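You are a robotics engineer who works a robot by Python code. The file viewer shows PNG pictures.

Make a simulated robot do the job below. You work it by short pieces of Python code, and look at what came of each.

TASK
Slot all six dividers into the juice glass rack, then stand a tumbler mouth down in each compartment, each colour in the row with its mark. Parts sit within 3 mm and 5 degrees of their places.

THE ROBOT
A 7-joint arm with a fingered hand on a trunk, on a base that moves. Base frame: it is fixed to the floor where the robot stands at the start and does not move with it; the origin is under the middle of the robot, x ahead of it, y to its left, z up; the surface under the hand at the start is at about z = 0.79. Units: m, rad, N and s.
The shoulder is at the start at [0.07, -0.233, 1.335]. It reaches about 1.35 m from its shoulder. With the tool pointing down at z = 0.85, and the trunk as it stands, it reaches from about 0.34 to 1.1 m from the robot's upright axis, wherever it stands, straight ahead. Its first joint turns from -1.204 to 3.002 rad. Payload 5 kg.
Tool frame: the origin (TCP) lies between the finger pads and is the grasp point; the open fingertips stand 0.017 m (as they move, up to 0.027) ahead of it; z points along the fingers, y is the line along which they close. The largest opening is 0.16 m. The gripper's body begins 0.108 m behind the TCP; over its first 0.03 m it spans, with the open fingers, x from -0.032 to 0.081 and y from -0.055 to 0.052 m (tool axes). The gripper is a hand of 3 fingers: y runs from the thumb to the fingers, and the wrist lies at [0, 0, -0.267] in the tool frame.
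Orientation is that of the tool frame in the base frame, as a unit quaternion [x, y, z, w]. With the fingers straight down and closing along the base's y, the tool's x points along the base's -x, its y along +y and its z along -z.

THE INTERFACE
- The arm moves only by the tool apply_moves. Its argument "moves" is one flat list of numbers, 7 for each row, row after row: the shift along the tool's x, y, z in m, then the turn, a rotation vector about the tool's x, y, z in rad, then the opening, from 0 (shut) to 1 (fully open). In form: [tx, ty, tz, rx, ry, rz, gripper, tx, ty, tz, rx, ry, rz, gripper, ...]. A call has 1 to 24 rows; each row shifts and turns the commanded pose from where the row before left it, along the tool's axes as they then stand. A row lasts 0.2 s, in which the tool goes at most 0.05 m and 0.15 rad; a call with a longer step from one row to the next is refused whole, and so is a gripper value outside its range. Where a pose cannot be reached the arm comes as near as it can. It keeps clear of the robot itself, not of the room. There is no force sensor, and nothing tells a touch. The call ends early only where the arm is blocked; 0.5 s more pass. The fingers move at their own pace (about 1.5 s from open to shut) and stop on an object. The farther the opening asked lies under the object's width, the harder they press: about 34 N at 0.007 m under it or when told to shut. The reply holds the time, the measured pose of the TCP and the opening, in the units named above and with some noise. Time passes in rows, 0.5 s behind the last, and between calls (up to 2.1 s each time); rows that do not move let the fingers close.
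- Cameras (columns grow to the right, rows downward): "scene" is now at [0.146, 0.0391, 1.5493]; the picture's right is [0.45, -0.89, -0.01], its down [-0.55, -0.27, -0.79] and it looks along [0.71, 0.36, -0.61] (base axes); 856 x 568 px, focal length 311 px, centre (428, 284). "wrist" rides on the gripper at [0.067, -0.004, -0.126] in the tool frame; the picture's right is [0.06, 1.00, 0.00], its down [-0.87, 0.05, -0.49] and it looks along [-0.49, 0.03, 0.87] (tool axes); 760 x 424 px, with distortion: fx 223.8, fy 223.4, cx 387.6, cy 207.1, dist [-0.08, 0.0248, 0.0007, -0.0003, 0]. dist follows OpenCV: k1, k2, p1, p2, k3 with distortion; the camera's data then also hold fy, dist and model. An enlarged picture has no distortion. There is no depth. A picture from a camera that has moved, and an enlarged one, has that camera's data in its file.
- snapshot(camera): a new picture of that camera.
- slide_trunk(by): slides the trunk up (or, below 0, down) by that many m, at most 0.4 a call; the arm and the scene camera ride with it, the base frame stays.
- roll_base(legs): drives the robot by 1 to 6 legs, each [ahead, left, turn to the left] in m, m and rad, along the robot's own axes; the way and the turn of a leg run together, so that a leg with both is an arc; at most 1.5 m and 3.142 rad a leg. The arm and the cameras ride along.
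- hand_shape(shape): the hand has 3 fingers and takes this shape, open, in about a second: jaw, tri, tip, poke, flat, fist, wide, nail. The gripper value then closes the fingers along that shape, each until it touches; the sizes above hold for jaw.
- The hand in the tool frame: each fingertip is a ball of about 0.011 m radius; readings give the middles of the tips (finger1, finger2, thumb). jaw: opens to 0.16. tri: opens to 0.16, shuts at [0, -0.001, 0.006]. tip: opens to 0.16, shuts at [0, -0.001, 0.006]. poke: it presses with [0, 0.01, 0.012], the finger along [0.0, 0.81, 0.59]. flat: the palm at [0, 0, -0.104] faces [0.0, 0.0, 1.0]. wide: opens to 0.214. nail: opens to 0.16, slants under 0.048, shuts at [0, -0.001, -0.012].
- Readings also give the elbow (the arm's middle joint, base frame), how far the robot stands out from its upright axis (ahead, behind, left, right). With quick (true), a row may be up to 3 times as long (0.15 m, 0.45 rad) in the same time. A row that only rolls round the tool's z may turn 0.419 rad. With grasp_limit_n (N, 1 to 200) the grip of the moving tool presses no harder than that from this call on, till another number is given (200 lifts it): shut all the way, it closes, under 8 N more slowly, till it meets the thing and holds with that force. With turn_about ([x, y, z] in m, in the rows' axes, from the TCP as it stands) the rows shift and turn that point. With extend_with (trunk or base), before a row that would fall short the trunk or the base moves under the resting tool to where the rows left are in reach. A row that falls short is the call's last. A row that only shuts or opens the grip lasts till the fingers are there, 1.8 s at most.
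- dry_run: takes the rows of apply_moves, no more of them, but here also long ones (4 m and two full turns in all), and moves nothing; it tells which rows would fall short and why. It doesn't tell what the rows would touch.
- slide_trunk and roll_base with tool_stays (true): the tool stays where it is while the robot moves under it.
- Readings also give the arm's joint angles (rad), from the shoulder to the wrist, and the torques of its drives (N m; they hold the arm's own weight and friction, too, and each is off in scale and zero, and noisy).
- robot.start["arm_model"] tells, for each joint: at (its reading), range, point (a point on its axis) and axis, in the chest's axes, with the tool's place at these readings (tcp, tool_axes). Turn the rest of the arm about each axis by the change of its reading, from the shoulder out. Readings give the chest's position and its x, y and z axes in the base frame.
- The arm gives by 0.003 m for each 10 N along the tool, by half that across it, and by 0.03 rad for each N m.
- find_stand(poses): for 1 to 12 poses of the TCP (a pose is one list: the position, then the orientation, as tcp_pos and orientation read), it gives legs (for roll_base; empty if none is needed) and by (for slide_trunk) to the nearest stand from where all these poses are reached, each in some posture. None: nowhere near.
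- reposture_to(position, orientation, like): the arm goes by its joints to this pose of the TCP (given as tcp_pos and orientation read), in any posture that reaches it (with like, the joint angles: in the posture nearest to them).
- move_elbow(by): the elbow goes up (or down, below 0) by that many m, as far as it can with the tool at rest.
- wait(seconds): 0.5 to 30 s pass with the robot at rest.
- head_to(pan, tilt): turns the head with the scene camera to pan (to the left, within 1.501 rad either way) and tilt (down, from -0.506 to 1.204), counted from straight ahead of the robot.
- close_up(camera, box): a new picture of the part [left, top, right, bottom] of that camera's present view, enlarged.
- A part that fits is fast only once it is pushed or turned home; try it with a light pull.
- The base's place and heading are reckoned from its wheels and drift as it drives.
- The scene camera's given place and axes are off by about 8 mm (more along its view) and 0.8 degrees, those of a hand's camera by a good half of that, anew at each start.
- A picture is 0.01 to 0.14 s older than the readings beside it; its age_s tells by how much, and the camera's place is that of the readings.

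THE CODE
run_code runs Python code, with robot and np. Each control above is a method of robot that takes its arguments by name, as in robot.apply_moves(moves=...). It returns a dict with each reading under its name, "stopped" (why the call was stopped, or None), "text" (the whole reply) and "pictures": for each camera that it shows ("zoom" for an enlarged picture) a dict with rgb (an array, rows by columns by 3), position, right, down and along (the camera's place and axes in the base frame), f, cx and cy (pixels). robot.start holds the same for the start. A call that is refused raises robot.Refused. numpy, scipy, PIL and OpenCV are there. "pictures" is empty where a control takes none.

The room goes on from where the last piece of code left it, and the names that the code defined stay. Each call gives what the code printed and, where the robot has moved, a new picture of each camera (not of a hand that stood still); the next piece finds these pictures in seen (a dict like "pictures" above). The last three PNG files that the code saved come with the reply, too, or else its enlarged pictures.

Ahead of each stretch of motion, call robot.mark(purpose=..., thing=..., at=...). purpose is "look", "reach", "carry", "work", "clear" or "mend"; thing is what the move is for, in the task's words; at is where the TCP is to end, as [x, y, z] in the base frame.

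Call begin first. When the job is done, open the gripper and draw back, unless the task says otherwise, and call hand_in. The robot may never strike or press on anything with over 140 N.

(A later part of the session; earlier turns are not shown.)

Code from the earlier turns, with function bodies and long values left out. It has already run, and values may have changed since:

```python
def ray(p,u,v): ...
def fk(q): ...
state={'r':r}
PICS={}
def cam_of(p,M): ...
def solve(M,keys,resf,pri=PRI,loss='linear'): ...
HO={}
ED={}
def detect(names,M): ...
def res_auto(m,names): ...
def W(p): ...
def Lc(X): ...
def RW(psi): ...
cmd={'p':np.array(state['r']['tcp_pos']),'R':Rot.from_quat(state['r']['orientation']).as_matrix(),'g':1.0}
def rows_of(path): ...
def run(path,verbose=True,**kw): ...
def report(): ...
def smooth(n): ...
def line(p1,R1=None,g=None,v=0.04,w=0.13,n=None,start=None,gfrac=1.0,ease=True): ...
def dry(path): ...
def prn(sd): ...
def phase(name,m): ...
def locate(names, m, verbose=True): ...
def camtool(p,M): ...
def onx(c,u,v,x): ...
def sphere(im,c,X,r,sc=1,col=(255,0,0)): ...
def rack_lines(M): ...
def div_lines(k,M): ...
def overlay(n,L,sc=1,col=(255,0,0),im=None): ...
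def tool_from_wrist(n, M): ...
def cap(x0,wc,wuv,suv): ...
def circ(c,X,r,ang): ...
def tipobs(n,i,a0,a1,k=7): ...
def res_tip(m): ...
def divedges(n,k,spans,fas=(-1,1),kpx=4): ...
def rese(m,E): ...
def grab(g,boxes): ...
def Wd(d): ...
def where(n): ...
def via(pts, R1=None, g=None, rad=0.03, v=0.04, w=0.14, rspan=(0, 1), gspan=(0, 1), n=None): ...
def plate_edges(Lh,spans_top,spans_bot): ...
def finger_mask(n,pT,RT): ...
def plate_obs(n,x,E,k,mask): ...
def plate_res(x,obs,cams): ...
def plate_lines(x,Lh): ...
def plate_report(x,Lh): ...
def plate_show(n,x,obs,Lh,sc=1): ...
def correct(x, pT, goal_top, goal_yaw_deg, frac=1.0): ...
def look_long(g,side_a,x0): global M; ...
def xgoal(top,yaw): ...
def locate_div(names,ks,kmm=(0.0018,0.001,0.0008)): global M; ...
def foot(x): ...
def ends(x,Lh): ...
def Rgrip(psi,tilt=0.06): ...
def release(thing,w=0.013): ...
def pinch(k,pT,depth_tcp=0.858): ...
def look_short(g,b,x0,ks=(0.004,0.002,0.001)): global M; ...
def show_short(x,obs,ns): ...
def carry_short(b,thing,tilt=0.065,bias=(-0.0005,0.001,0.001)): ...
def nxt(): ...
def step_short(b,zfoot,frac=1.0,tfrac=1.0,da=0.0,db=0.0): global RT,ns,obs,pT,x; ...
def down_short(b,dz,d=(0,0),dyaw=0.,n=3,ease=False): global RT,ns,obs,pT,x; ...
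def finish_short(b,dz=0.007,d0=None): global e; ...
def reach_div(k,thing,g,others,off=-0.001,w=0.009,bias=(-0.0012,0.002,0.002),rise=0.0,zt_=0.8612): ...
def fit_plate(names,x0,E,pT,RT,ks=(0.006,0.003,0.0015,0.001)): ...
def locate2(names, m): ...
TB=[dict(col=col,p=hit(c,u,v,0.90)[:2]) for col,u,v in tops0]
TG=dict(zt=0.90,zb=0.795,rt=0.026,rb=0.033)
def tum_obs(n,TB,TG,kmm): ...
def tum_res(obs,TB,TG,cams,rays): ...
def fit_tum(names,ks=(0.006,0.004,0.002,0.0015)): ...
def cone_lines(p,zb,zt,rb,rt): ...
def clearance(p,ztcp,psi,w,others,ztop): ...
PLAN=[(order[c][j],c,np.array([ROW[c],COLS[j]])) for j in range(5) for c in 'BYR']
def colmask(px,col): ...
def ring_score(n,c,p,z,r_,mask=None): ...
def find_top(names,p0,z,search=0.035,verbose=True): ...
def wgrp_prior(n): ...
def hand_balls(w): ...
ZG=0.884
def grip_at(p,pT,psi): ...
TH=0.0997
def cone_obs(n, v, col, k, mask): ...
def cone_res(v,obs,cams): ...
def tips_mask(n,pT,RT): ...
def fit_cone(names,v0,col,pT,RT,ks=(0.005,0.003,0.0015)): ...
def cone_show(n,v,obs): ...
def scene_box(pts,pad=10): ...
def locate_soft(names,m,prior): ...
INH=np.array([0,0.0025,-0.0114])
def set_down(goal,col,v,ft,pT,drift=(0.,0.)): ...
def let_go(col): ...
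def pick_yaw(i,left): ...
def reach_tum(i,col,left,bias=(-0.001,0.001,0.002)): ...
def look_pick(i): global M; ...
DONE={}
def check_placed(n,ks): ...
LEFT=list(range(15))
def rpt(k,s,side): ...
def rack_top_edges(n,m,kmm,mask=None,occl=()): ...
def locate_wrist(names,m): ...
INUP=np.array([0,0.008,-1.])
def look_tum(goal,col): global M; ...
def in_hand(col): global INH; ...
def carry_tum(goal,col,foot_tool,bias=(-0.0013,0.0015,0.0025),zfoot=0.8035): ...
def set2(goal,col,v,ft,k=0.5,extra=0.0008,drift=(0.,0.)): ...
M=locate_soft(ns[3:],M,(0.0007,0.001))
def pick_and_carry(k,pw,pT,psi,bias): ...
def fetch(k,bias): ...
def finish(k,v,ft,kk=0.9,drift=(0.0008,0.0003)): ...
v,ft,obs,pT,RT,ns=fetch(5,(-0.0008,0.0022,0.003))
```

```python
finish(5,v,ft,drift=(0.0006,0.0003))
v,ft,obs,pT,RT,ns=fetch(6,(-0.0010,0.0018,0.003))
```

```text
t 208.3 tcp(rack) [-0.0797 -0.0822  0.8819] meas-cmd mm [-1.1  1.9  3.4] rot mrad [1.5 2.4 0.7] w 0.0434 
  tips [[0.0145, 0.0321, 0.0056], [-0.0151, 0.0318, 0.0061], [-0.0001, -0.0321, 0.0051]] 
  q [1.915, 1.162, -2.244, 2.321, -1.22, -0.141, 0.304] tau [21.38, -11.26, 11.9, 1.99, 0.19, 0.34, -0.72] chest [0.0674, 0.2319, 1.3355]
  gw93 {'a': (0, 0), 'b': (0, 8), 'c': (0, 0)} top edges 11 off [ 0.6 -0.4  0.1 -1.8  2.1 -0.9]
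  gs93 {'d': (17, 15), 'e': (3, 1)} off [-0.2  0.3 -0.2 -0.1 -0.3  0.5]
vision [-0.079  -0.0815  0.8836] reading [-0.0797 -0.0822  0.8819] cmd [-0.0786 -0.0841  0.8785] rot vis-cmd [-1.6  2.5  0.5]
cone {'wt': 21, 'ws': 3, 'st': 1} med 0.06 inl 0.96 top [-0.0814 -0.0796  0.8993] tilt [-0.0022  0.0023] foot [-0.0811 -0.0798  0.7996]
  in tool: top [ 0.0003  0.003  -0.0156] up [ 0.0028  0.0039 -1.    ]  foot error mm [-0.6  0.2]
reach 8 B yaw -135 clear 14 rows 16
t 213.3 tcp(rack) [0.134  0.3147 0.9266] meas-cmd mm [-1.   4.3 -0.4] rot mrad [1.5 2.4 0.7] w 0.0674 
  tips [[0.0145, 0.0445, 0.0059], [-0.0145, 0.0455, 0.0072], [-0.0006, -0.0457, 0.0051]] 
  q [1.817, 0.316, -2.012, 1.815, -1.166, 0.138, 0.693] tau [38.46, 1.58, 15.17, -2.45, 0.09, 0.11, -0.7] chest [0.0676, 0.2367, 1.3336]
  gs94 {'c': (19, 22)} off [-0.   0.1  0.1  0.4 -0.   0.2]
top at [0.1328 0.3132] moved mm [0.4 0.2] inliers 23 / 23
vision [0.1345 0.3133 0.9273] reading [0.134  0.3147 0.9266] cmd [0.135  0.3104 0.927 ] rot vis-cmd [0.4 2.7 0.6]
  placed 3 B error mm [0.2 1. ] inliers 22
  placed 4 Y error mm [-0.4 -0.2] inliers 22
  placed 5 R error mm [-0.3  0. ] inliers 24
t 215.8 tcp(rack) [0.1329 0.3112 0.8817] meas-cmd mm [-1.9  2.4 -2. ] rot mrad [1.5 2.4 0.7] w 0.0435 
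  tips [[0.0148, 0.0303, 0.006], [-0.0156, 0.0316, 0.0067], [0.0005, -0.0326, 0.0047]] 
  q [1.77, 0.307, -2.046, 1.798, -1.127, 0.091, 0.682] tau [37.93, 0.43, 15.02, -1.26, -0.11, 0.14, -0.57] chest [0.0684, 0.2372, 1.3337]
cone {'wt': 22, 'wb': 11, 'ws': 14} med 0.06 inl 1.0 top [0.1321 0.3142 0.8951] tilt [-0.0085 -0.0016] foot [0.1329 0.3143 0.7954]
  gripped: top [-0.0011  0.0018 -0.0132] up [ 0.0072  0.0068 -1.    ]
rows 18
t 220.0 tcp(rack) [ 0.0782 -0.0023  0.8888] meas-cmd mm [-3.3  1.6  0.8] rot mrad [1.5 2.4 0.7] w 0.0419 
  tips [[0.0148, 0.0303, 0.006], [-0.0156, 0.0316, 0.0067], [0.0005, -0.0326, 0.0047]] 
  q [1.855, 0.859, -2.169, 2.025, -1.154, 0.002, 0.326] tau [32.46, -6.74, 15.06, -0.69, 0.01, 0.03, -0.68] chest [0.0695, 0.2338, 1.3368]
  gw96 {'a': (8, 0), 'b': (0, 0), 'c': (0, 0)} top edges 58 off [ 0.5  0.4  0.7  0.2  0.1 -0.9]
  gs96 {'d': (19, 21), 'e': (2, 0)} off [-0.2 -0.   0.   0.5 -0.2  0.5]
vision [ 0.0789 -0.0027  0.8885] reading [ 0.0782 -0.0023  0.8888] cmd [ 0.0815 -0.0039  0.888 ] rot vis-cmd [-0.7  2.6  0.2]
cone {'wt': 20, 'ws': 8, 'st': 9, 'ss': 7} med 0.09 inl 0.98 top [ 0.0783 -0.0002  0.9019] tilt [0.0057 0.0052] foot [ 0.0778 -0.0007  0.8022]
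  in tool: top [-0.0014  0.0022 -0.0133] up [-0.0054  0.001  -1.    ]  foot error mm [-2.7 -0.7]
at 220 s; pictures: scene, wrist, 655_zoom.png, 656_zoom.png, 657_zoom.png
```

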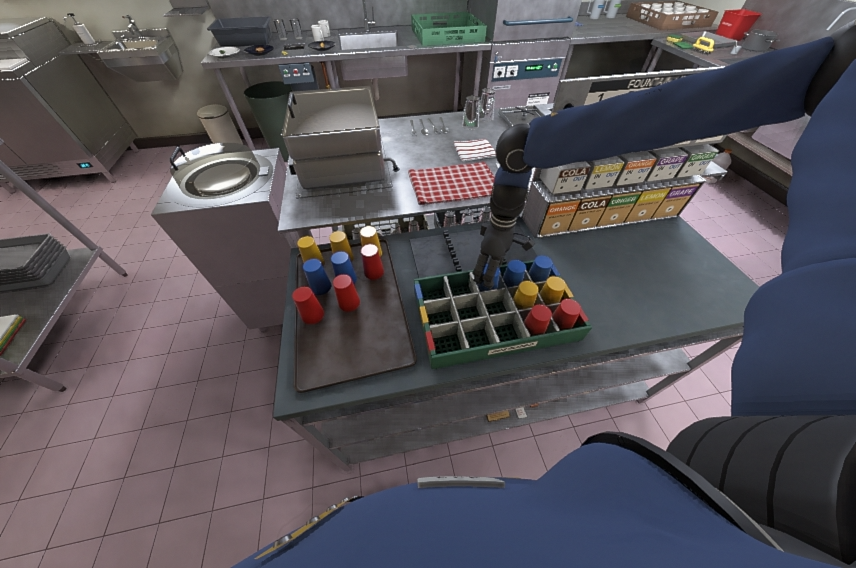

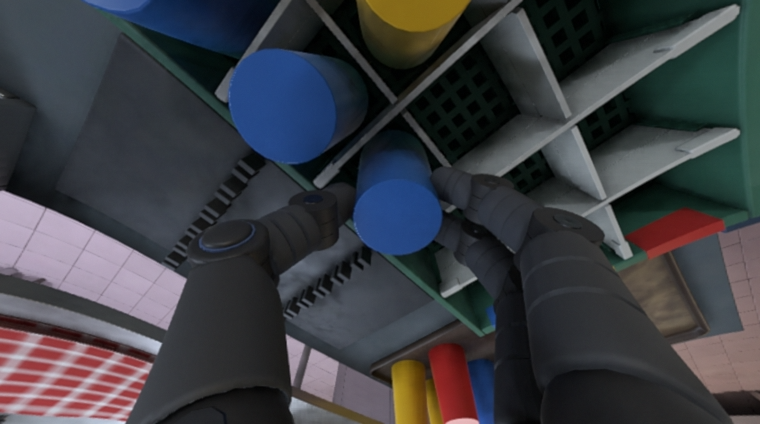

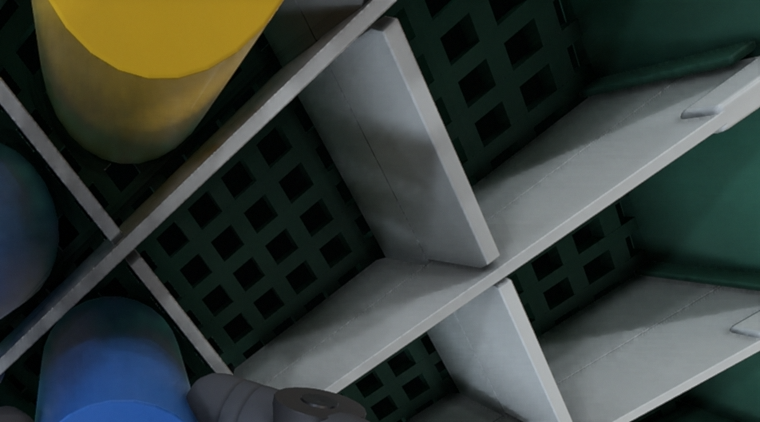

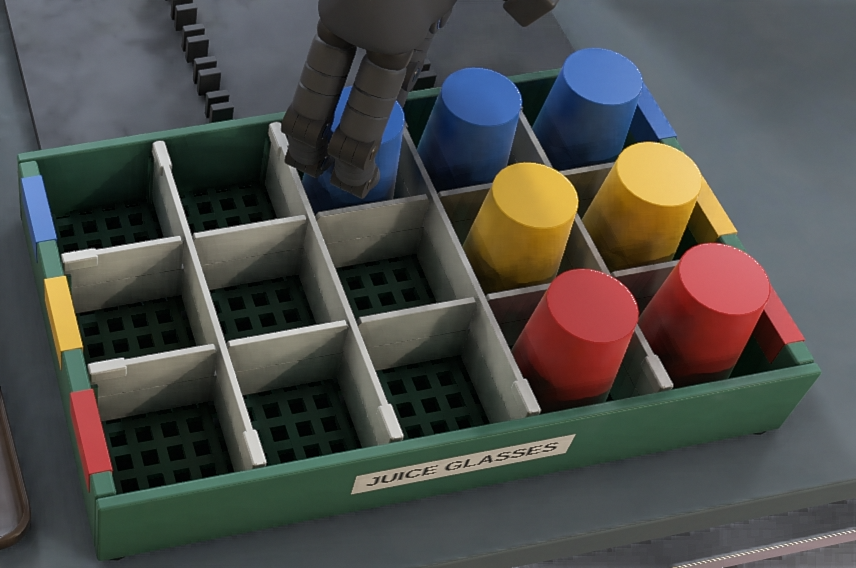

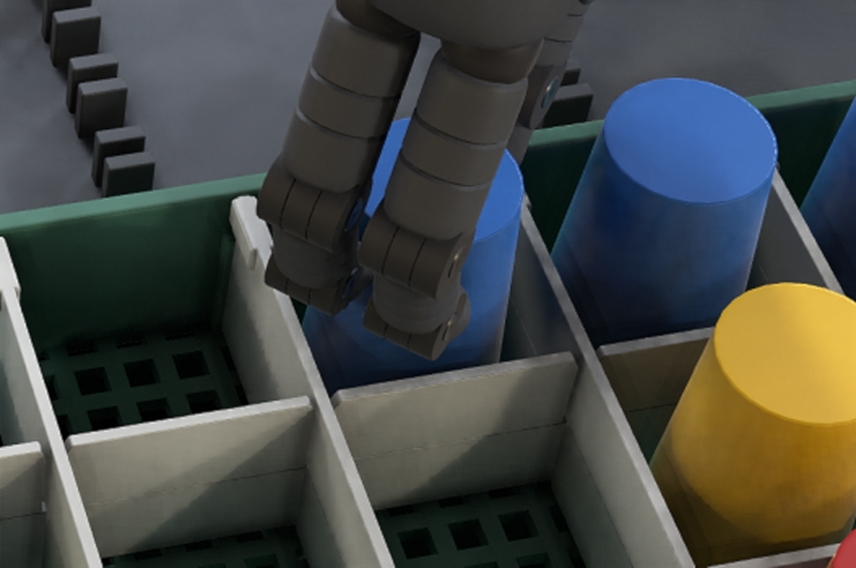

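```python
finish(6,v,ft,drift=(0.0004,0.0002))
for j in LEFT: print(j,TB[j]['p'],pick_yaw(j,LEFT))
i=PLAN[7][0]; psi,cl=pick_yaw(i,LEFT); tg=W(np.r_[TB[i]['p'],ZG]); p0=cmd['p']
print(dry([(np.r_[p0[:2],0.962],cmd['R'],0.4),(np.r_[tg[:2],0.962],RW(psi),0.4),(tg,RW(psi),0.4),(np.r_[tg[:2],1.015],RW(psi),0.4)]))
```

```text
t 220.6 tcp(rack) [ 0.0794 -0.0036  0.8854] meas-cmd mm [-3.8  0.2  1.3] rot mrad [ 1.5  2.4 -0.9] w 0.0419 
  tips [[0.0148, 0.0303, 0.006], [-0.0156, 0.0316, 0.0067], [0.0005, -0.0326, 0.0047]] 
  q [1.85, 0.855, -2.169, 2.018, -1.15, 0.0, 0.323] tau [31.0, -6.52, 14.26, -0.5, -0.04, 0.31, -0.69] chest [0.0695, 0.2339, 1.3368]
  gw97 {'a': (8, 0), 'b': (1, 0), 'c': (0, 0)} top edges 57 off [ 1.  -0.2  1.1 -1.   0.3 -1.4]
  gs97 {'d': (19, 21), 'e': (3, 0)} off [-0.   0.1 -0.   0.2  0.1  0.6]
vision [ 0.0812 -0.0027  0.8857] reading [ 0.0794 -0.0036  0.8854] cmd [ 0.0833 -0.0038  0.8841] rot vis-cmd [ 0.4  2.1 -0.3]
cone {'wt': 20, 'ws': 8, 'st': 8, 'ss': 7} med 0.06 inl 0.93 top [ 0.0808 -0.0002  0.8991] tilt [0.0057 0.0019] foot [ 0.0802 -0.0004  0.7994]
  in tool: top [-0.0014  0.0021 -0.0134] up [-0.0041 -0.001  -1.    ]  foot error mm [-0.3 -0.4]
0 [0.3104 0.5138] (-135, 0.014)
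1 [0.3149 0.4181] (-135, 0.014)
2 [0.3196 0.3223] (-140, np.float64(0.010211772028088534))
3 [0.2066 0.492 ] (-135, np.float64(0.010548134900694617))
4 [0.2215 0.4134] (-125, np.float64(0.00470876936689111))
5 [0.2349 0.3252] (-125, np.float64(0.013162606404946759))
6 [0.105  0.5144] (-135, 0.014)
7 [0.1277 0.4087] (-135, 0.014)
every row is in reach
fingertips at the last pose, as now bent (base frame): [[0.796, 0.724, 1.01], [0.809, 0.751, 1.009], [0.877, 0.701, 1.011]]
None
at 222 s; pictures: scene, wrist, 662_zoom.png, 663_zoom.png, 664_zoom.png
```

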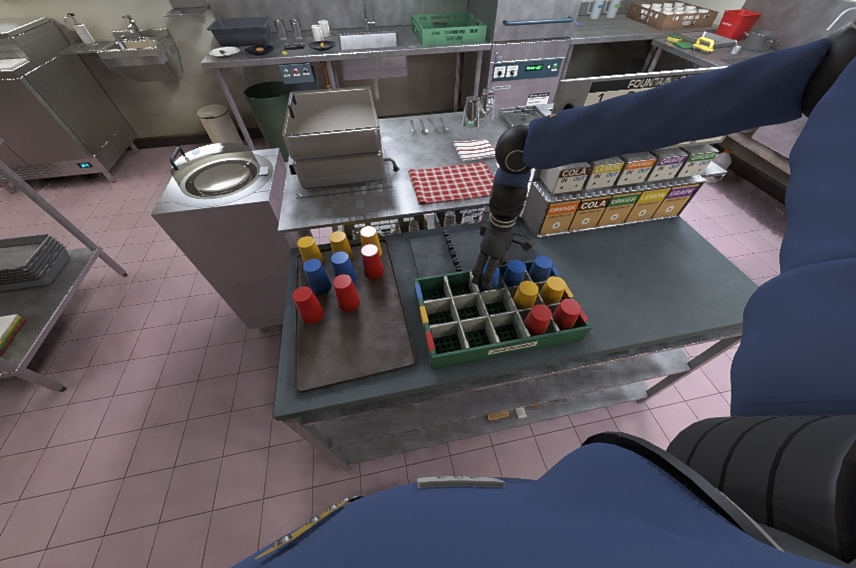

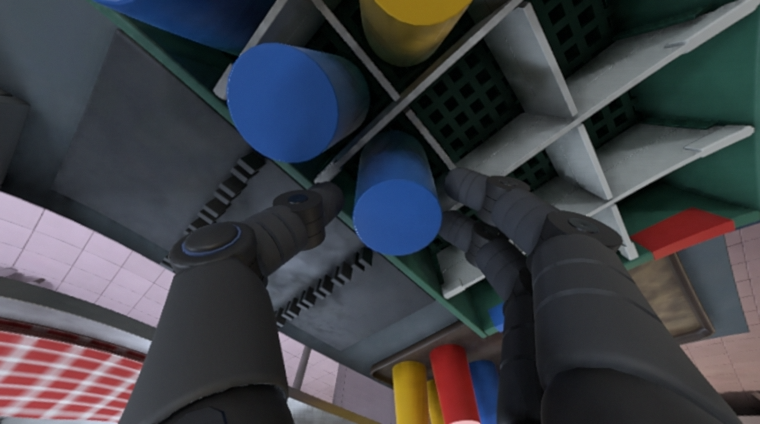

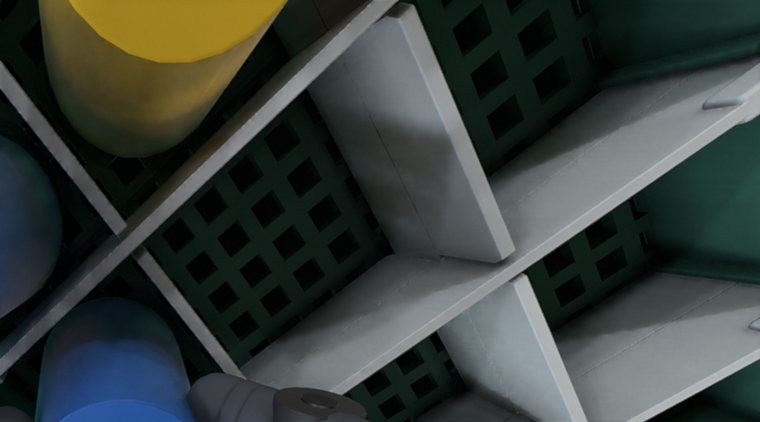

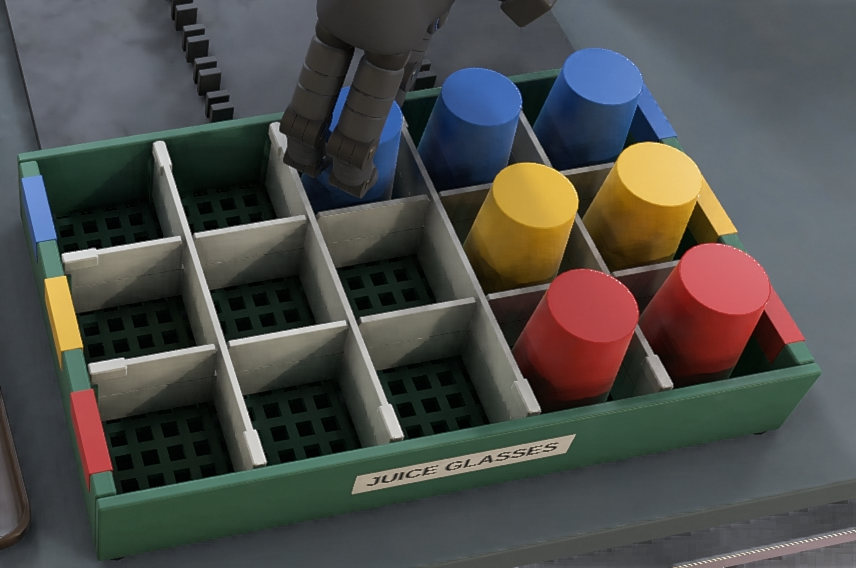

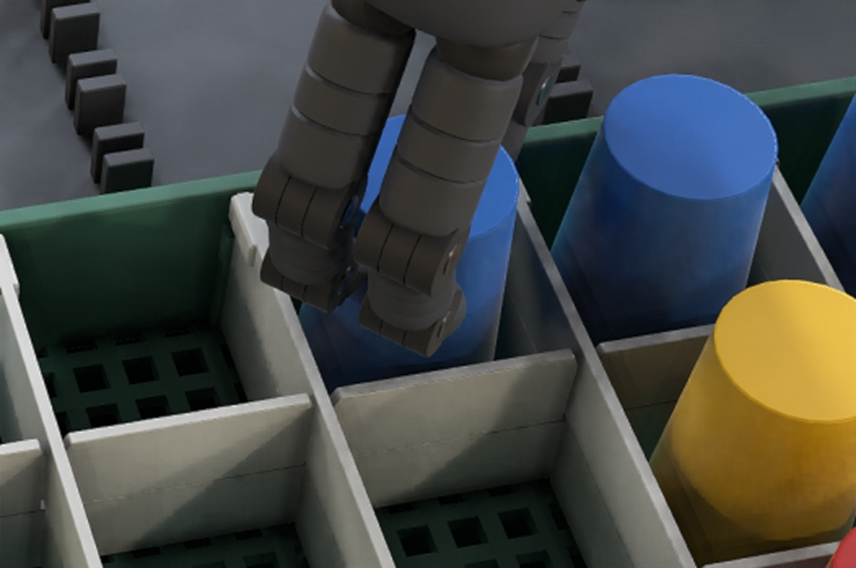

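```python
v,ft,obs,pT,RT,ns=fetch(7,(-0.0005,0.0020,0.0025))
```

```text
reach 0 Y yaw -135 clear 14 rows 19
t 226.1 tcp(rack) [0.313  0.5151 0.9272] meas-cmd mm [-0.   3.9  0.2] rot mrad [ 1.5  2.4 -0.9] w 0.0675 
  tips [[0.0159, 0.0446, 0.0061], [-0.0149, 0.0447, 0.0067], [0.0, -0.0455, 0.0059]] 
  q [1.726, -0.155, -2.049, 0.977, -1.229, 0.4, 0.382] tau [42.62, 4.58, 12.87, -5.44, 0.06, 0.17, -0.63] chest [0.068, 0.2395, 1.3342]
  gs98 {'c': (31, 12)} off [-0.1  0.2  0.1  0.1 -0.1  0.5]
top at [0.3095 0.5148] moved mm [-0.9  1. ] inliers 22 / 22
vision [0.3117 0.515  0.9284] reading [0.313  0.5151 0.9272] cmd [0.313  0.5113 0.927 ] rot vis-cmd [0.7 2.2 0.9]
  placed 4 Y error mm [-0.3 -0.2] inliers 22
  placed 5 R error mm [-0.2  0. ] inliers 24
  placed 6 B error mm [ 0.7 -0.3] inliers 23
t 229.4 tcp(rack) [0.311  0.5123 0.8826] meas-cmd mm [-1.4  2.8  0. ] rot mrad [1.5 2.4 0.7] w 0.0428 
  tips [[0.0146, 0.0324, 0.0062], [-0.0144, 0.0318, 0.0068], [-0.0001, -0.0335, 0.0061]] 
  q [1.679, -0.162, -2.079, 0.965, -1.185, 0.377, 0.391] tau [43.45, 2.69, 12.38, -5.2, -0.01, 0.14, -0.67] chest [0.0692, 0.2396, 1.3351]
cone {'wt': 19, 'wb': 3, 'ws': 15} med 0.04 inl 1.0 top [0.3095 0.5133 0.896 ] tilt [-0.0104  0.0035] foot [0.3105 0.5129 0.7963]
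  gripped: top [ 0.0009  0.0025 -0.0121] up [ 0.0053  0.0102 -1.    ]
rows 26
t 236.1 tcp(rack) [-0.0008 -0.0001  0.8927] meas-cmd mm [-3.2  2.9  3.2] rot mrad [1.5 2.4 0.7] w 0.0428 
  tips [[0.0146, 0.0324, 0.0062], [-0.0144, 0.0318, 0.0068], [-0.0001, -0.0335, 0.0061]] 
  q [1.89, 0.923, -2.197, 2.208, -1.166, -0.063, 0.429] tau [28.41, -7.22, 14.01, -0.47, 0.05, 0.14, -0.61] chest [0.0685, 0.2333, 1.3329]
  gw100 {'a': (9, 0), 'b': (0, 0), 'c': (1, 0)} top edges 56 off [ 0.6 -0.1  0.7 -1.4  1.3  0.3]
  gs100 {'d': (13, 22), 'e': (0, 0)} off [ 0.1  0.2  0.1  0.2 -0.   0.2]
vision [-0.0002 -0.0005  0.8916] reading [-0.0008 -0.0001  0.8927] cmd [ 0.0023 -0.003   0.8895] rot vis-cmd [-1.4  2.8  0.5]
cone {'wt': 18, 'ws': 8, 'st': 9, 'ss': 8} med 0.06 inl 0.98 top [-0.0022  0.0007  0.9036] tilt [-0.0044  0.0075] foot [-0.0018 -0.      0.8039]
  in tool: top [ 0.0006  0.0023 -0.012 ] up [ 0.0008  0.0094 -1.    ]  foot error mm [-1.8 -0. ]
at 236 s; pictures: scene, wrist, 678_zoom.png, 679_zoom.png, 680_zoom.png
```

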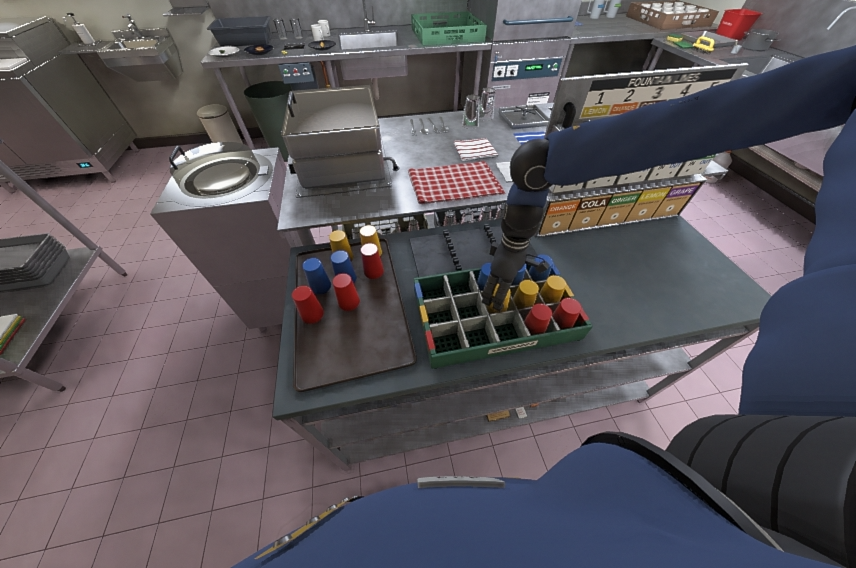

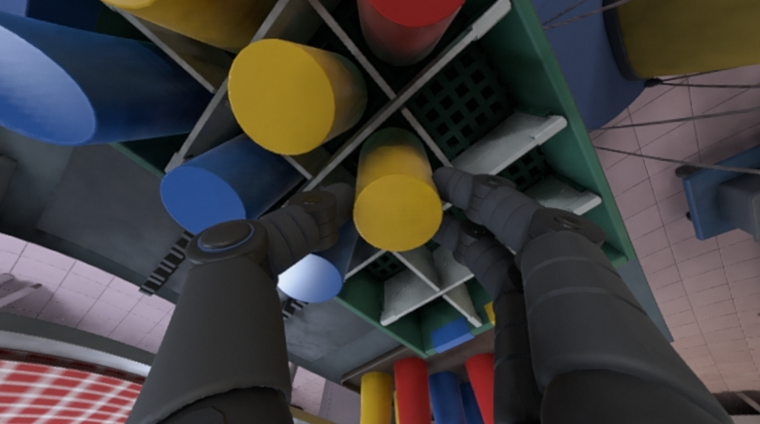

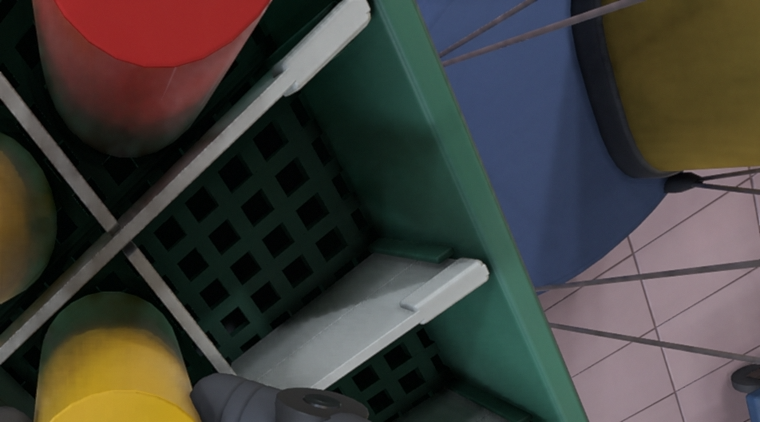

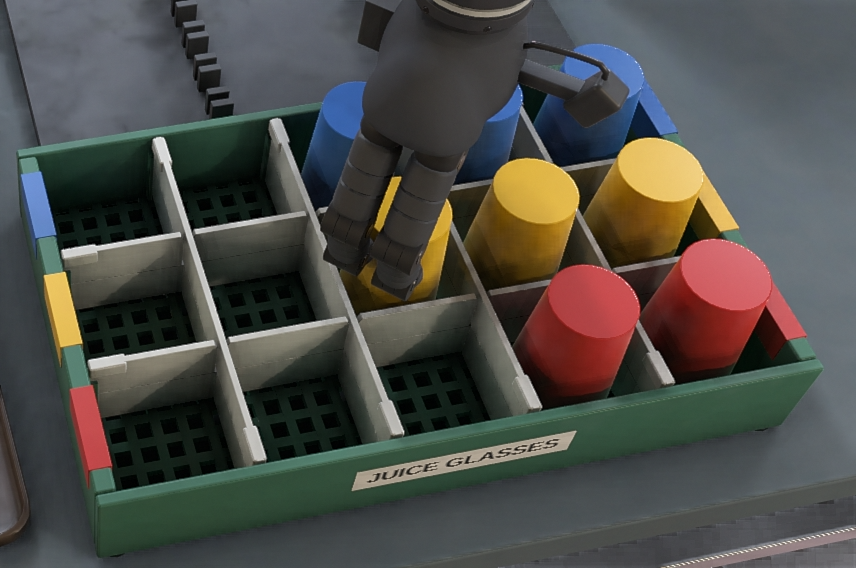

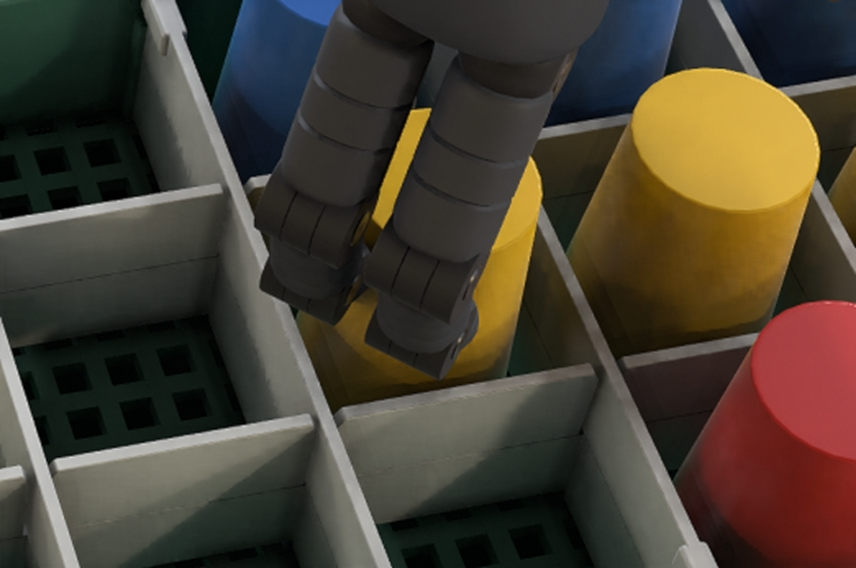

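```python
finish(7,v,ft,drift=(0.0006,0.0001))
v,ft,obs,pT,RT,ns=fetch(8,(-0.0018,0.0018,0.0025))
```

```text
t 236.7 tcp(rack) [ 0.0021 -0.0022  0.8862] meas-cmd mm [-1.6  1.4  2.3] rot mrad [ 1.5  2.4 -0.9] w 0.0428 
  tips [[0.0146, 0.0324, 0.0062], [-0.0144, 0.0318, 0.0068], [-0.0001, -0.0335, 0.0061]] 
  q [1.88, 0.92, -2.197, 2.199, -1.161, -0.066, 0.422] tau [28.67, -7.29, 13.61, 0.66, 0.04, 0.24, -0.65] chest [0.0685, 0.2335, 1.3329]
  gw101 {'a': (4, 0), 'b': (0, 0), 'c': (1, 0)} top edges 58 off [ 0.5  0.1 -0.2  0.3  1.  -0.6]
  gs101 {'d': (12, 22), 'e': (0, 0)} off [0.1 0.3 0.1 0.1 0.1 0.4]
vision [ 0.0024 -0.0006  0.8869] reading [ 0.0021 -0.0022  0.8862] cmd [ 0.0037 -0.0036  0.8839] rot vis-cmd [-0.4  3.3  0.1]
cone {'wt': 19, 'ws': 7, 'st': 9, 'ss': 7} med 0.05 inl 0.98 top [0.0005 0.0004 0.8993] tilt [-0.0004  0.0018] foot [0.0005 0.0003 0.7996]
  in tool: top [ 0.0007  0.0021 -0.0124] up [ 0.0016  0.0036 -1.    ]  foot error mm [0.5 0.3]
reach 6 R yaw -135 clear 14 rows 18
t 242.6 tcp(rack) [0.1053 0.5153 0.9256] meas-cmd mm [-2.3  3.5 -1.4] rot mrad [1.5 2.4 0.7] w 0.0674 
  tips [[0.0151, 0.0445, 0.0056], [-0.0152, 0.0438, 0.0074], [0.0007, -0.0462, 0.0045]] 
  q [1.789, -0.012, -1.955, 1.627, -1.175, 0.194, 0.852] tau [37.35, 5.29, 15.22, -3.38, -0.1, 0.15, -0.65] chest [0.0681, 0.2384, 1.3347]
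  gs102 {'c': (16, 22)} off [-0.   0.1  0.2  0.3  0.   0.3]
top at [0.1041 0.5141] moved mm [-0.9 -0.3] inliers 22 / 24
vision [0.1043 0.5138 0.9268] reading [0.1053 0.5153 0.9256] cmd [0.1076 0.5118 0.927 ] rot vis-cmd [ 1.6  2.1 -0.3]
  placed 5 R error mm [-0.3  0.1] inliers 24
  placed 6 B error mm [ 0.6 -0.3] inliers 23
  placed 7 Y error mm [0.7 0.2] inliers 22
t 245.4 tcp(rack) [0.1078 0.5125 0.8864] meas-cmd mm [-1.2  2.   2.2] rot mrad [1.5 2.4 0.7] w 0.0429 
  tips [[0.0145, 0.0319, 0.0063], [-0.0153, 0.0319, 0.006], [-0.0002, -0.032, 0.0044]] 
  q [1.738, -0.019, -1.983, 1.6, -1.152, 0.154, 0.833] tau [37.98, 2.76, 15.08, -2.33, 0.04, 0.05, -0.72] chest [0.0681, 0.2384, 1.3347]
cone {'wt': 20, 'wb': 11, 'ws': 16} med 0.03 inl 1.0 top [0.1055 0.5142 0.8959] tilt [-0.0137  0.0055] foot [0.1068 0.5136 0.7962]
  gripped: top [ 0.0004  0.0031 -0.009 ] up [ 0.0076  0.0151 -1.    ]
rows 25
t 252.0 tcp(rack) [-0.0772 -0.0019  0.8925] meas-cmd mm [-0.1  1.5 -0.2] rot mrad [1.5 2.4 0.7] w 0.0417 
  tips [[0.0145, 0.0319, 0.0063], [-0.0153, 0.0319, 0.006], [0.0004, -0.0329, 0.0048]] 
  q [1.855, 1.004, -2.159, 2.372, -1.223, -0.14, 0.517] tau [26.52, -7.54, 13.69, 1.62, 0.0, 0.08, -0.72] chest [0.0682, 0.2323, 1.3348]
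  gw104 {'a': (2, 0), 'b': (0, 0), 'c': (0, 0)} top edges 40 off [ 1.4  0.   0.2 -1.3 -0.8 -0.6]
  gs104 {'d': (10, 21), 'e': (6, 0)} off [-0.1  0.2  0.2  0.5 -0.1  0.2]
vision [-0.0776 -0.002   0.8938] reading [-0.0772 -0.0019  0.8925] cmd [-0.077  -0.0034  0.8927] rot vis-cmd [-1.9  1.4  0.1]
cone {'wt': 20, 'ws': 6, 'st': 4, 'ss': 7} med 0.02 inl 0.97 top [-0.0799 -0.0003  0.9031] tilt [-0.0065  0.0058] foot [-0.0793 -0.0009  0.8034]
  in tool: top [ 0.0005  0.0028 -0.0093] up [ 0.0028  0.0082 -1.    ]  foot error mm [ 1.2 -0.9]
at 252 s; pictures: scene, wrist, 699_zoom.png, 700_zoom.png, 701_zoom.png
```

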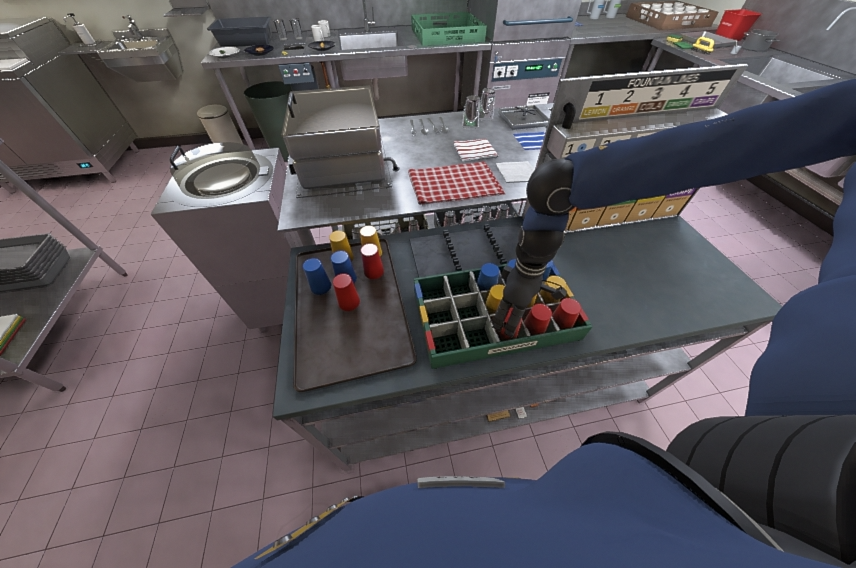

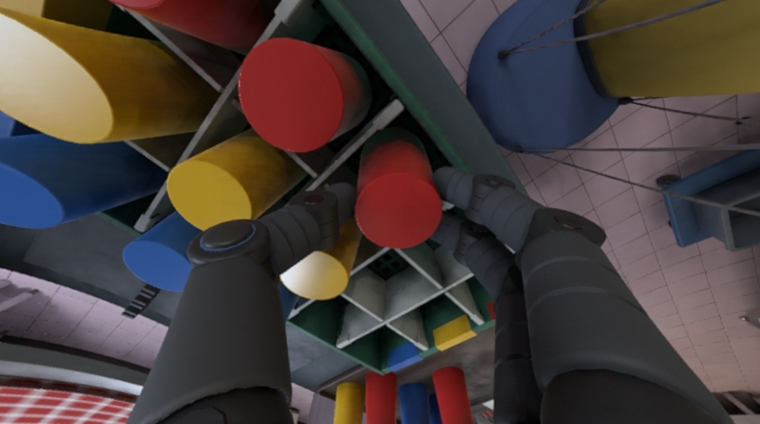

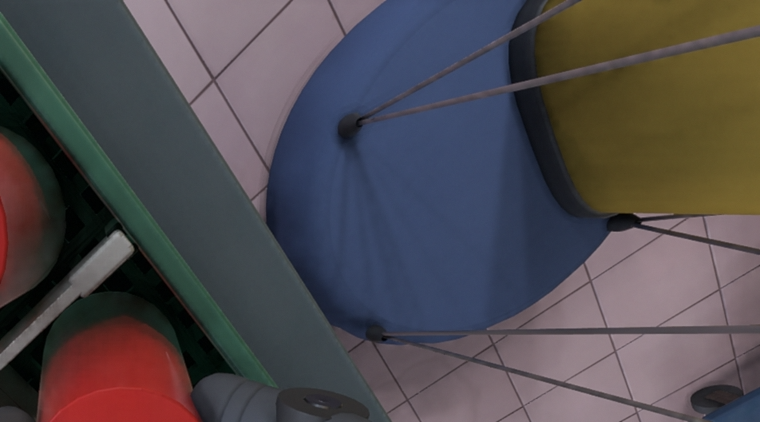

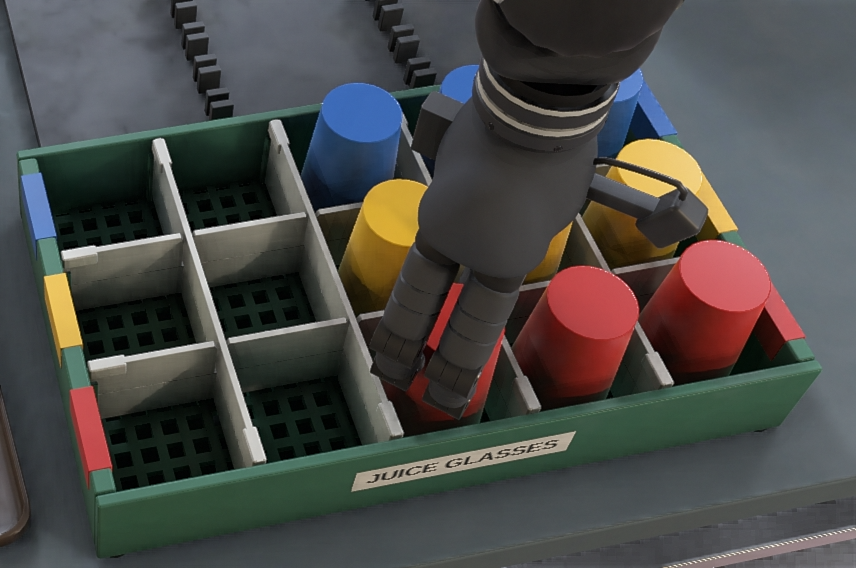

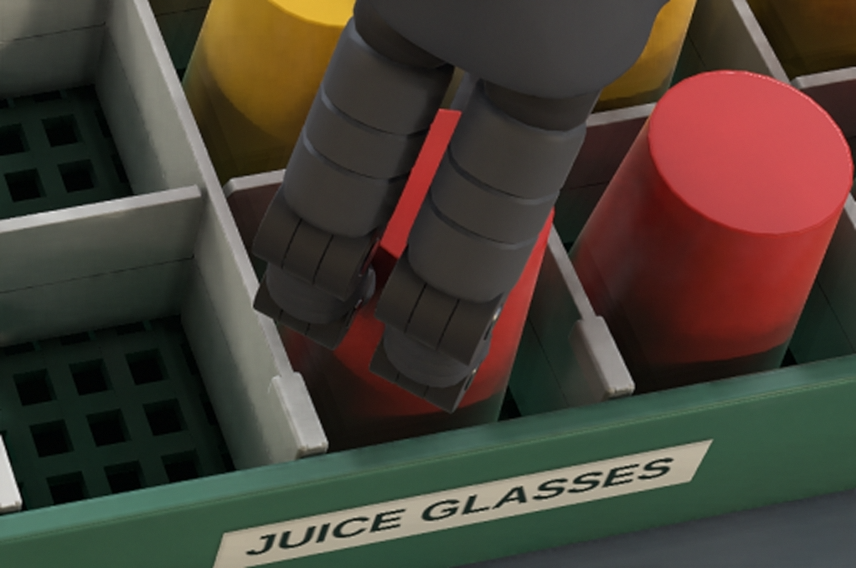

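```python
finish(8,v,ft,drift=(0.0003,0.0003))
v,ft,obs,pT,RT,ns=fetch(9,(-0.0020,0.0018,0.0015))
```

```text
t 252.6 tcp(rack) [-0.0788 -0.0039  0.8894] meas-cmd mm [-0.8 -0.6  1.8] rot mrad [1.5 2.4 0.7] w 0.0417 
  tips [[0.0145, 0.0319, 0.0063], [-0.0152, 0.0309, 0.0059], [0.0004, -0.0329, 0.0048]] 
  q [1.847, 1.004, -2.159, 2.37, -1.22, -0.147, 0.513] tau [25.34, -7.52, 12.9, 0.94, 0.08, 0.02, -0.72] chest [0.0681, 0.2323, 1.3349]
  gw105 {'a': (0, 0), 'b': (0, 0), 'c': (0, 0)} top edges 30 off [-1.6  1.4  0.1 -0.9 -1.5  0.1]
  gs105 {'d': (10, 22), 'e': (6, 0)} off [-0.   0.   0.1  0.4 -0.   0.4]
vision [-0.0825 -0.0024  0.8899] reading [-0.0788 -0.0039  0.8894] cmd [-0.078  -0.0033  0.8876] rot vis-cmd [0.1 3.  0.7]
cone {'wt': 20, 'ws': 5, 'st': 4, 'ss': 6} med 0.11 inl 0.89 top [-0.0843 -0.0002  0.8978] tilt [-0.0264 -0.0135] foot [-0.0816  0.0012  0.7982]
  in tool: top [-0.0003  0.0029 -0.0079] up [ 0.0303  0.0114 -0.9995]  foot error mm [-1.1  1.2]
Traceback (most recent call last):
  File "code102", line 1, in <module>
    finish(8,v,ft,drift=(0.0003,0.0003))
    ~~~~~~^^^^^^^^^^^^^^^^^^^^^^^^^^^^^^
  File "code97", line 7, in finish
    assert err<0.0021 and ft[2]<0.7991+0.0022, ('not seated/centred',mid-goal,ft[2])
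           ^^^^^^^^^^^^^^^^^^^^^^^^^^^^^^^^^^
AssertionError: ('not seated/centred', array([-0.0025,  0.0005]), np.float64(0.7981719935004558))
at 253 s; pictures: scene, wrist, 706_zoom.png, 707_zoom.png, 708_zoom.png
```

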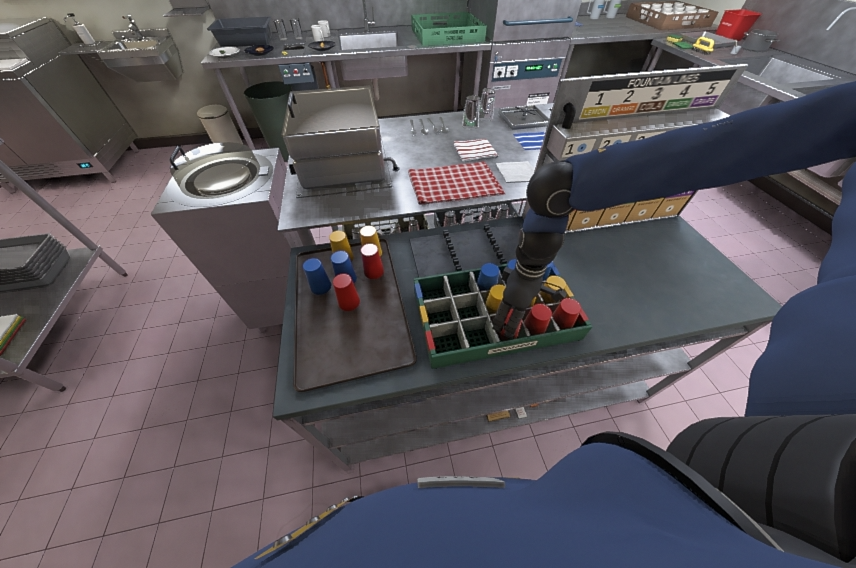

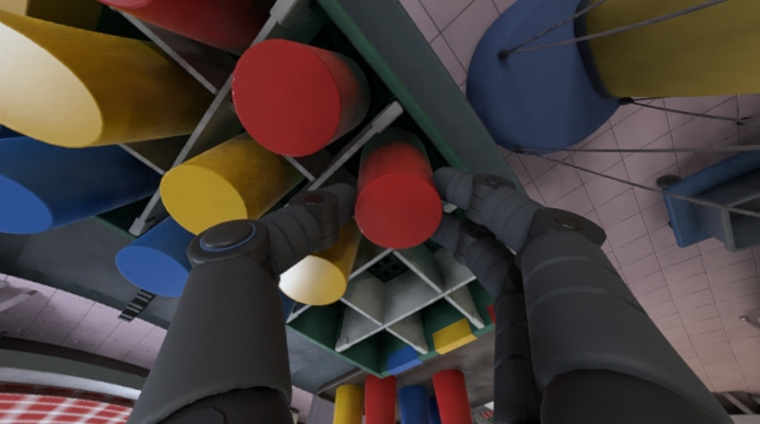

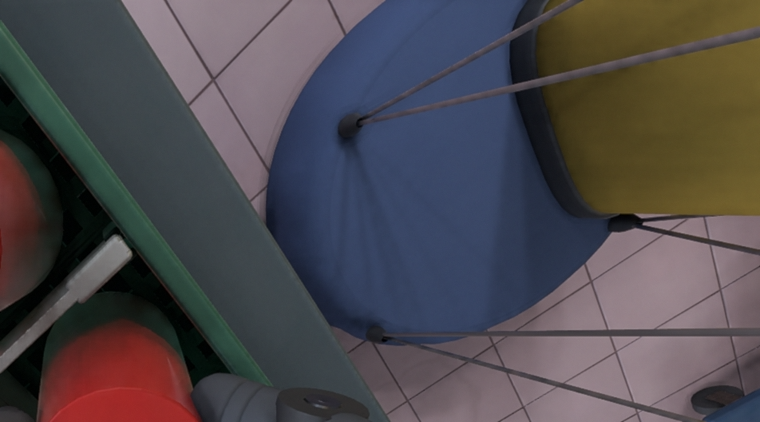

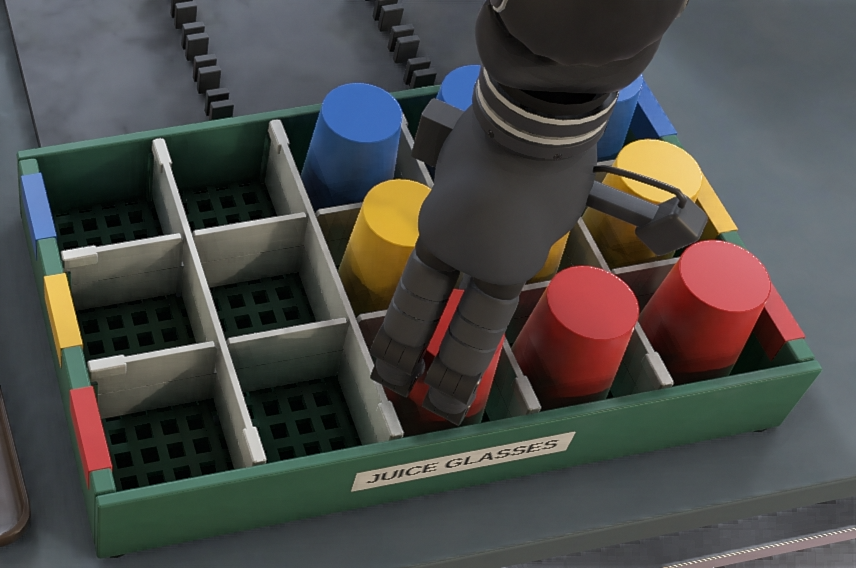

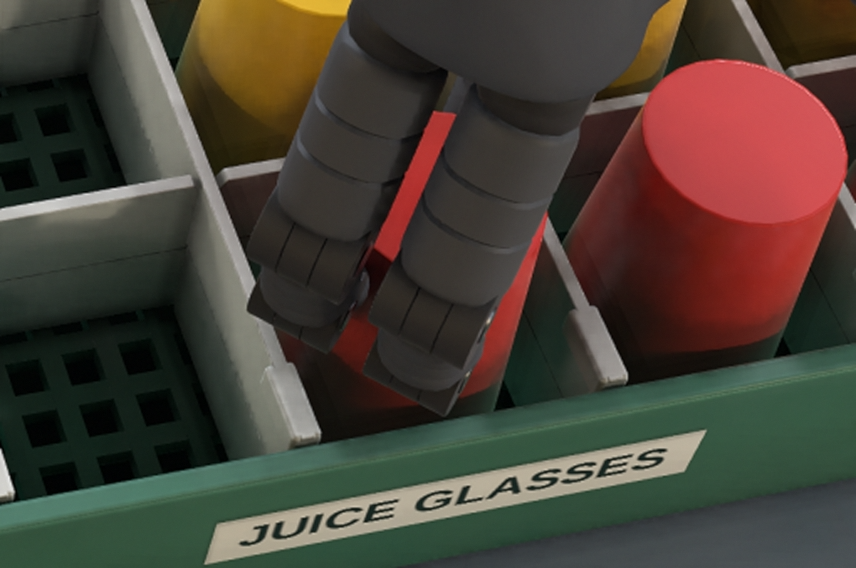

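```python
def locate_wrist2(names,m0):
    global M
    g=PICS[names[0]]['grp']; m=dict(m0); gk=[f'{g}_{i}' for i in range(6)]
    for k_ in gk: m[k_]=0.
    tb=[dict(p=np.array(p)) for p in DONE.values()]; tg=dict(TG,zt=0.7991+TH)
    for it,kmm in enumerate((0.003,0.0017,0.0012,0.0008)):
        M=m; pT_,RT_=tool_from_wrist(names[0],m); masks={n:tips_mask(n,pT_,RT_) for n in names}
        near=[t for t in tb if np.linalg.norm(t['p']-pT_[:2])<0.125]
        obs=sum([tum_obs(n,near,tg,kmm) for n in names],[])
        if it>0:
            detect(names,m); use=[n for n in names if len(HO[n])+len(ED[n])]
            E=sum([rack_top_edges(n,m,kmm,masks[n]) for n in names],[])
        else: use,E=[],[]
        def f(mm):
            cams={n:cam_of(PICS[n],mm) for n in names}
            rays=[np.array([ray(cams[n],*u) for u in uv]) for n,_,_,uv in obs]
            e=np.r_[tum_res(obs,near,tg,cams,rays)/0.5 if obs else [],res_auto(mm,use) if use else [],rese(mm,E)/1.2 if E else []]
            return np.sign(e)*np.sqrt(np.log1p((e/(2.0 if it==0 else 1.0 if it==1 else 0.6))**2))
        m,sd,s=solve(m,gk,f,pri={k:(0.0012,0.0025)[i//3] for i,k in enumerate(gk)})
    M=m
    print(' ',g,{n[-1]:(len(HO[n]),len(ED[n])) for n in names},'top edges',sum(len(e[3]) for e in E),'ring pts',sum(len(o[3]) for o in obs),'off',np.round(np.array([m[k] for k in gk])*1000,1)); return m
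def look_tum(goal,col):
    global M
    t=Lc(state['r']['tcp_pos'])
    ns=grab(nxt(),[('wrist',[290,100,500,275]),('wrist',[130,20,400,250]),('wrist',[380,0,650,190]),('wrist',[230,230,520,400]),('scene',[410,245,600,371]),('scene',scene_box([t+[0,0,0.02],t+[0,0,-0.1]],16))])
    M=locate_wrist2(ns[:4],M); M=locate_soft(ns[4:],M,(0.0007,0.001))
    pT,RT=where(ns[0]); top=pT+RT@INH; u0=RT@INUP
    v,ft,obs=fit_cone([ns[0],ns[5]],np.r_[top,u0[0],u0[1]],col,pT,RT,ks=(0.003,0.002,0.0013))
    up=np.array([v[3],v[4],1.]); print('  in tool: top',RT.T@(v[:3]-pT),'up',RT.T@up/np.linalg.norm(up),' foot error mm',np.round(1000*(ft[:2]-goal),1))
    return v,ft,obs,pT,RT,ns
i,col,goal=PLAN[8]
for rep in range(2): v,ft,obs,pT,RT,ns=look_tum(goal,col)
```

```text
gw106 {'a': (1, 0), 'b': (0, 0), 'c': (0, 0), 'd': (0, 10)} top edges 92 ring pts 76 off [ 2.1  1.3 -0.1 -0.5 -2.   0.3]
  gs106 {'e': (10, 22), 'f': (6, 0)} off [-0.   0.   0.1  0.4 -0.   0.4]
vision [-0.0788 -0.0025  0.8897] reading [-0.0788 -0.0039  0.8894] cmd [-0.078  -0.0033  0.8876] rot vis-cmd [0.5 2.5 0.9]
cone {'wt': 20, 'ws': 5, 'st': 5, 'ss': 7} med 0.03 inl 0.95 top [-0.081  -0.0008  0.899 ] tilt [-0.0031  0.0016] foot [-0.0807 -0.001   0.7993]
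  in tool: top [ 0.0004  0.0028 -0.0093] up [ 0.0025  0.0055 -1.    ]  foot error mm [-0.2 -1. ]
  gw107 {'a': (1, 0), 'b': (0, 0), 'c': (0, 0), 'd': (0, 10)} top edges 91 ring pts 77 off [ 2.1  1.3 -0.1 -0.6 -1.9  0.2]
  gs107 {'e': (10, 22), 'f': (7, 0)} off [-0.   0.1  0.1  0.4 -0.1  0.3]
vision [-0.0788 -0.0025  0.8897] reading [-0.0788 -0.0039  0.8894] cmd [-0.078  -0.0033  0.8876] rot vis-cmd [0.4 2.6 0.8]
cone {'wt': 20, 'ws': 5, 'st': 5, 'ss': 7} med 0.03 inl 0.92 top [-0.081  -0.0008  0.899 ] tilt [-0.0019  0.0017] foot [-0.0808 -0.001   0.7993]
  in tool: top [ 0.0004  0.0028 -0.0093] up [ 0.0017  0.0046 -1.    ]  foot error mm [-0.3 -1. ]
at 253 s; pictures: 719_zoom.png, 720_zoom.png, 721_zoom.png
```

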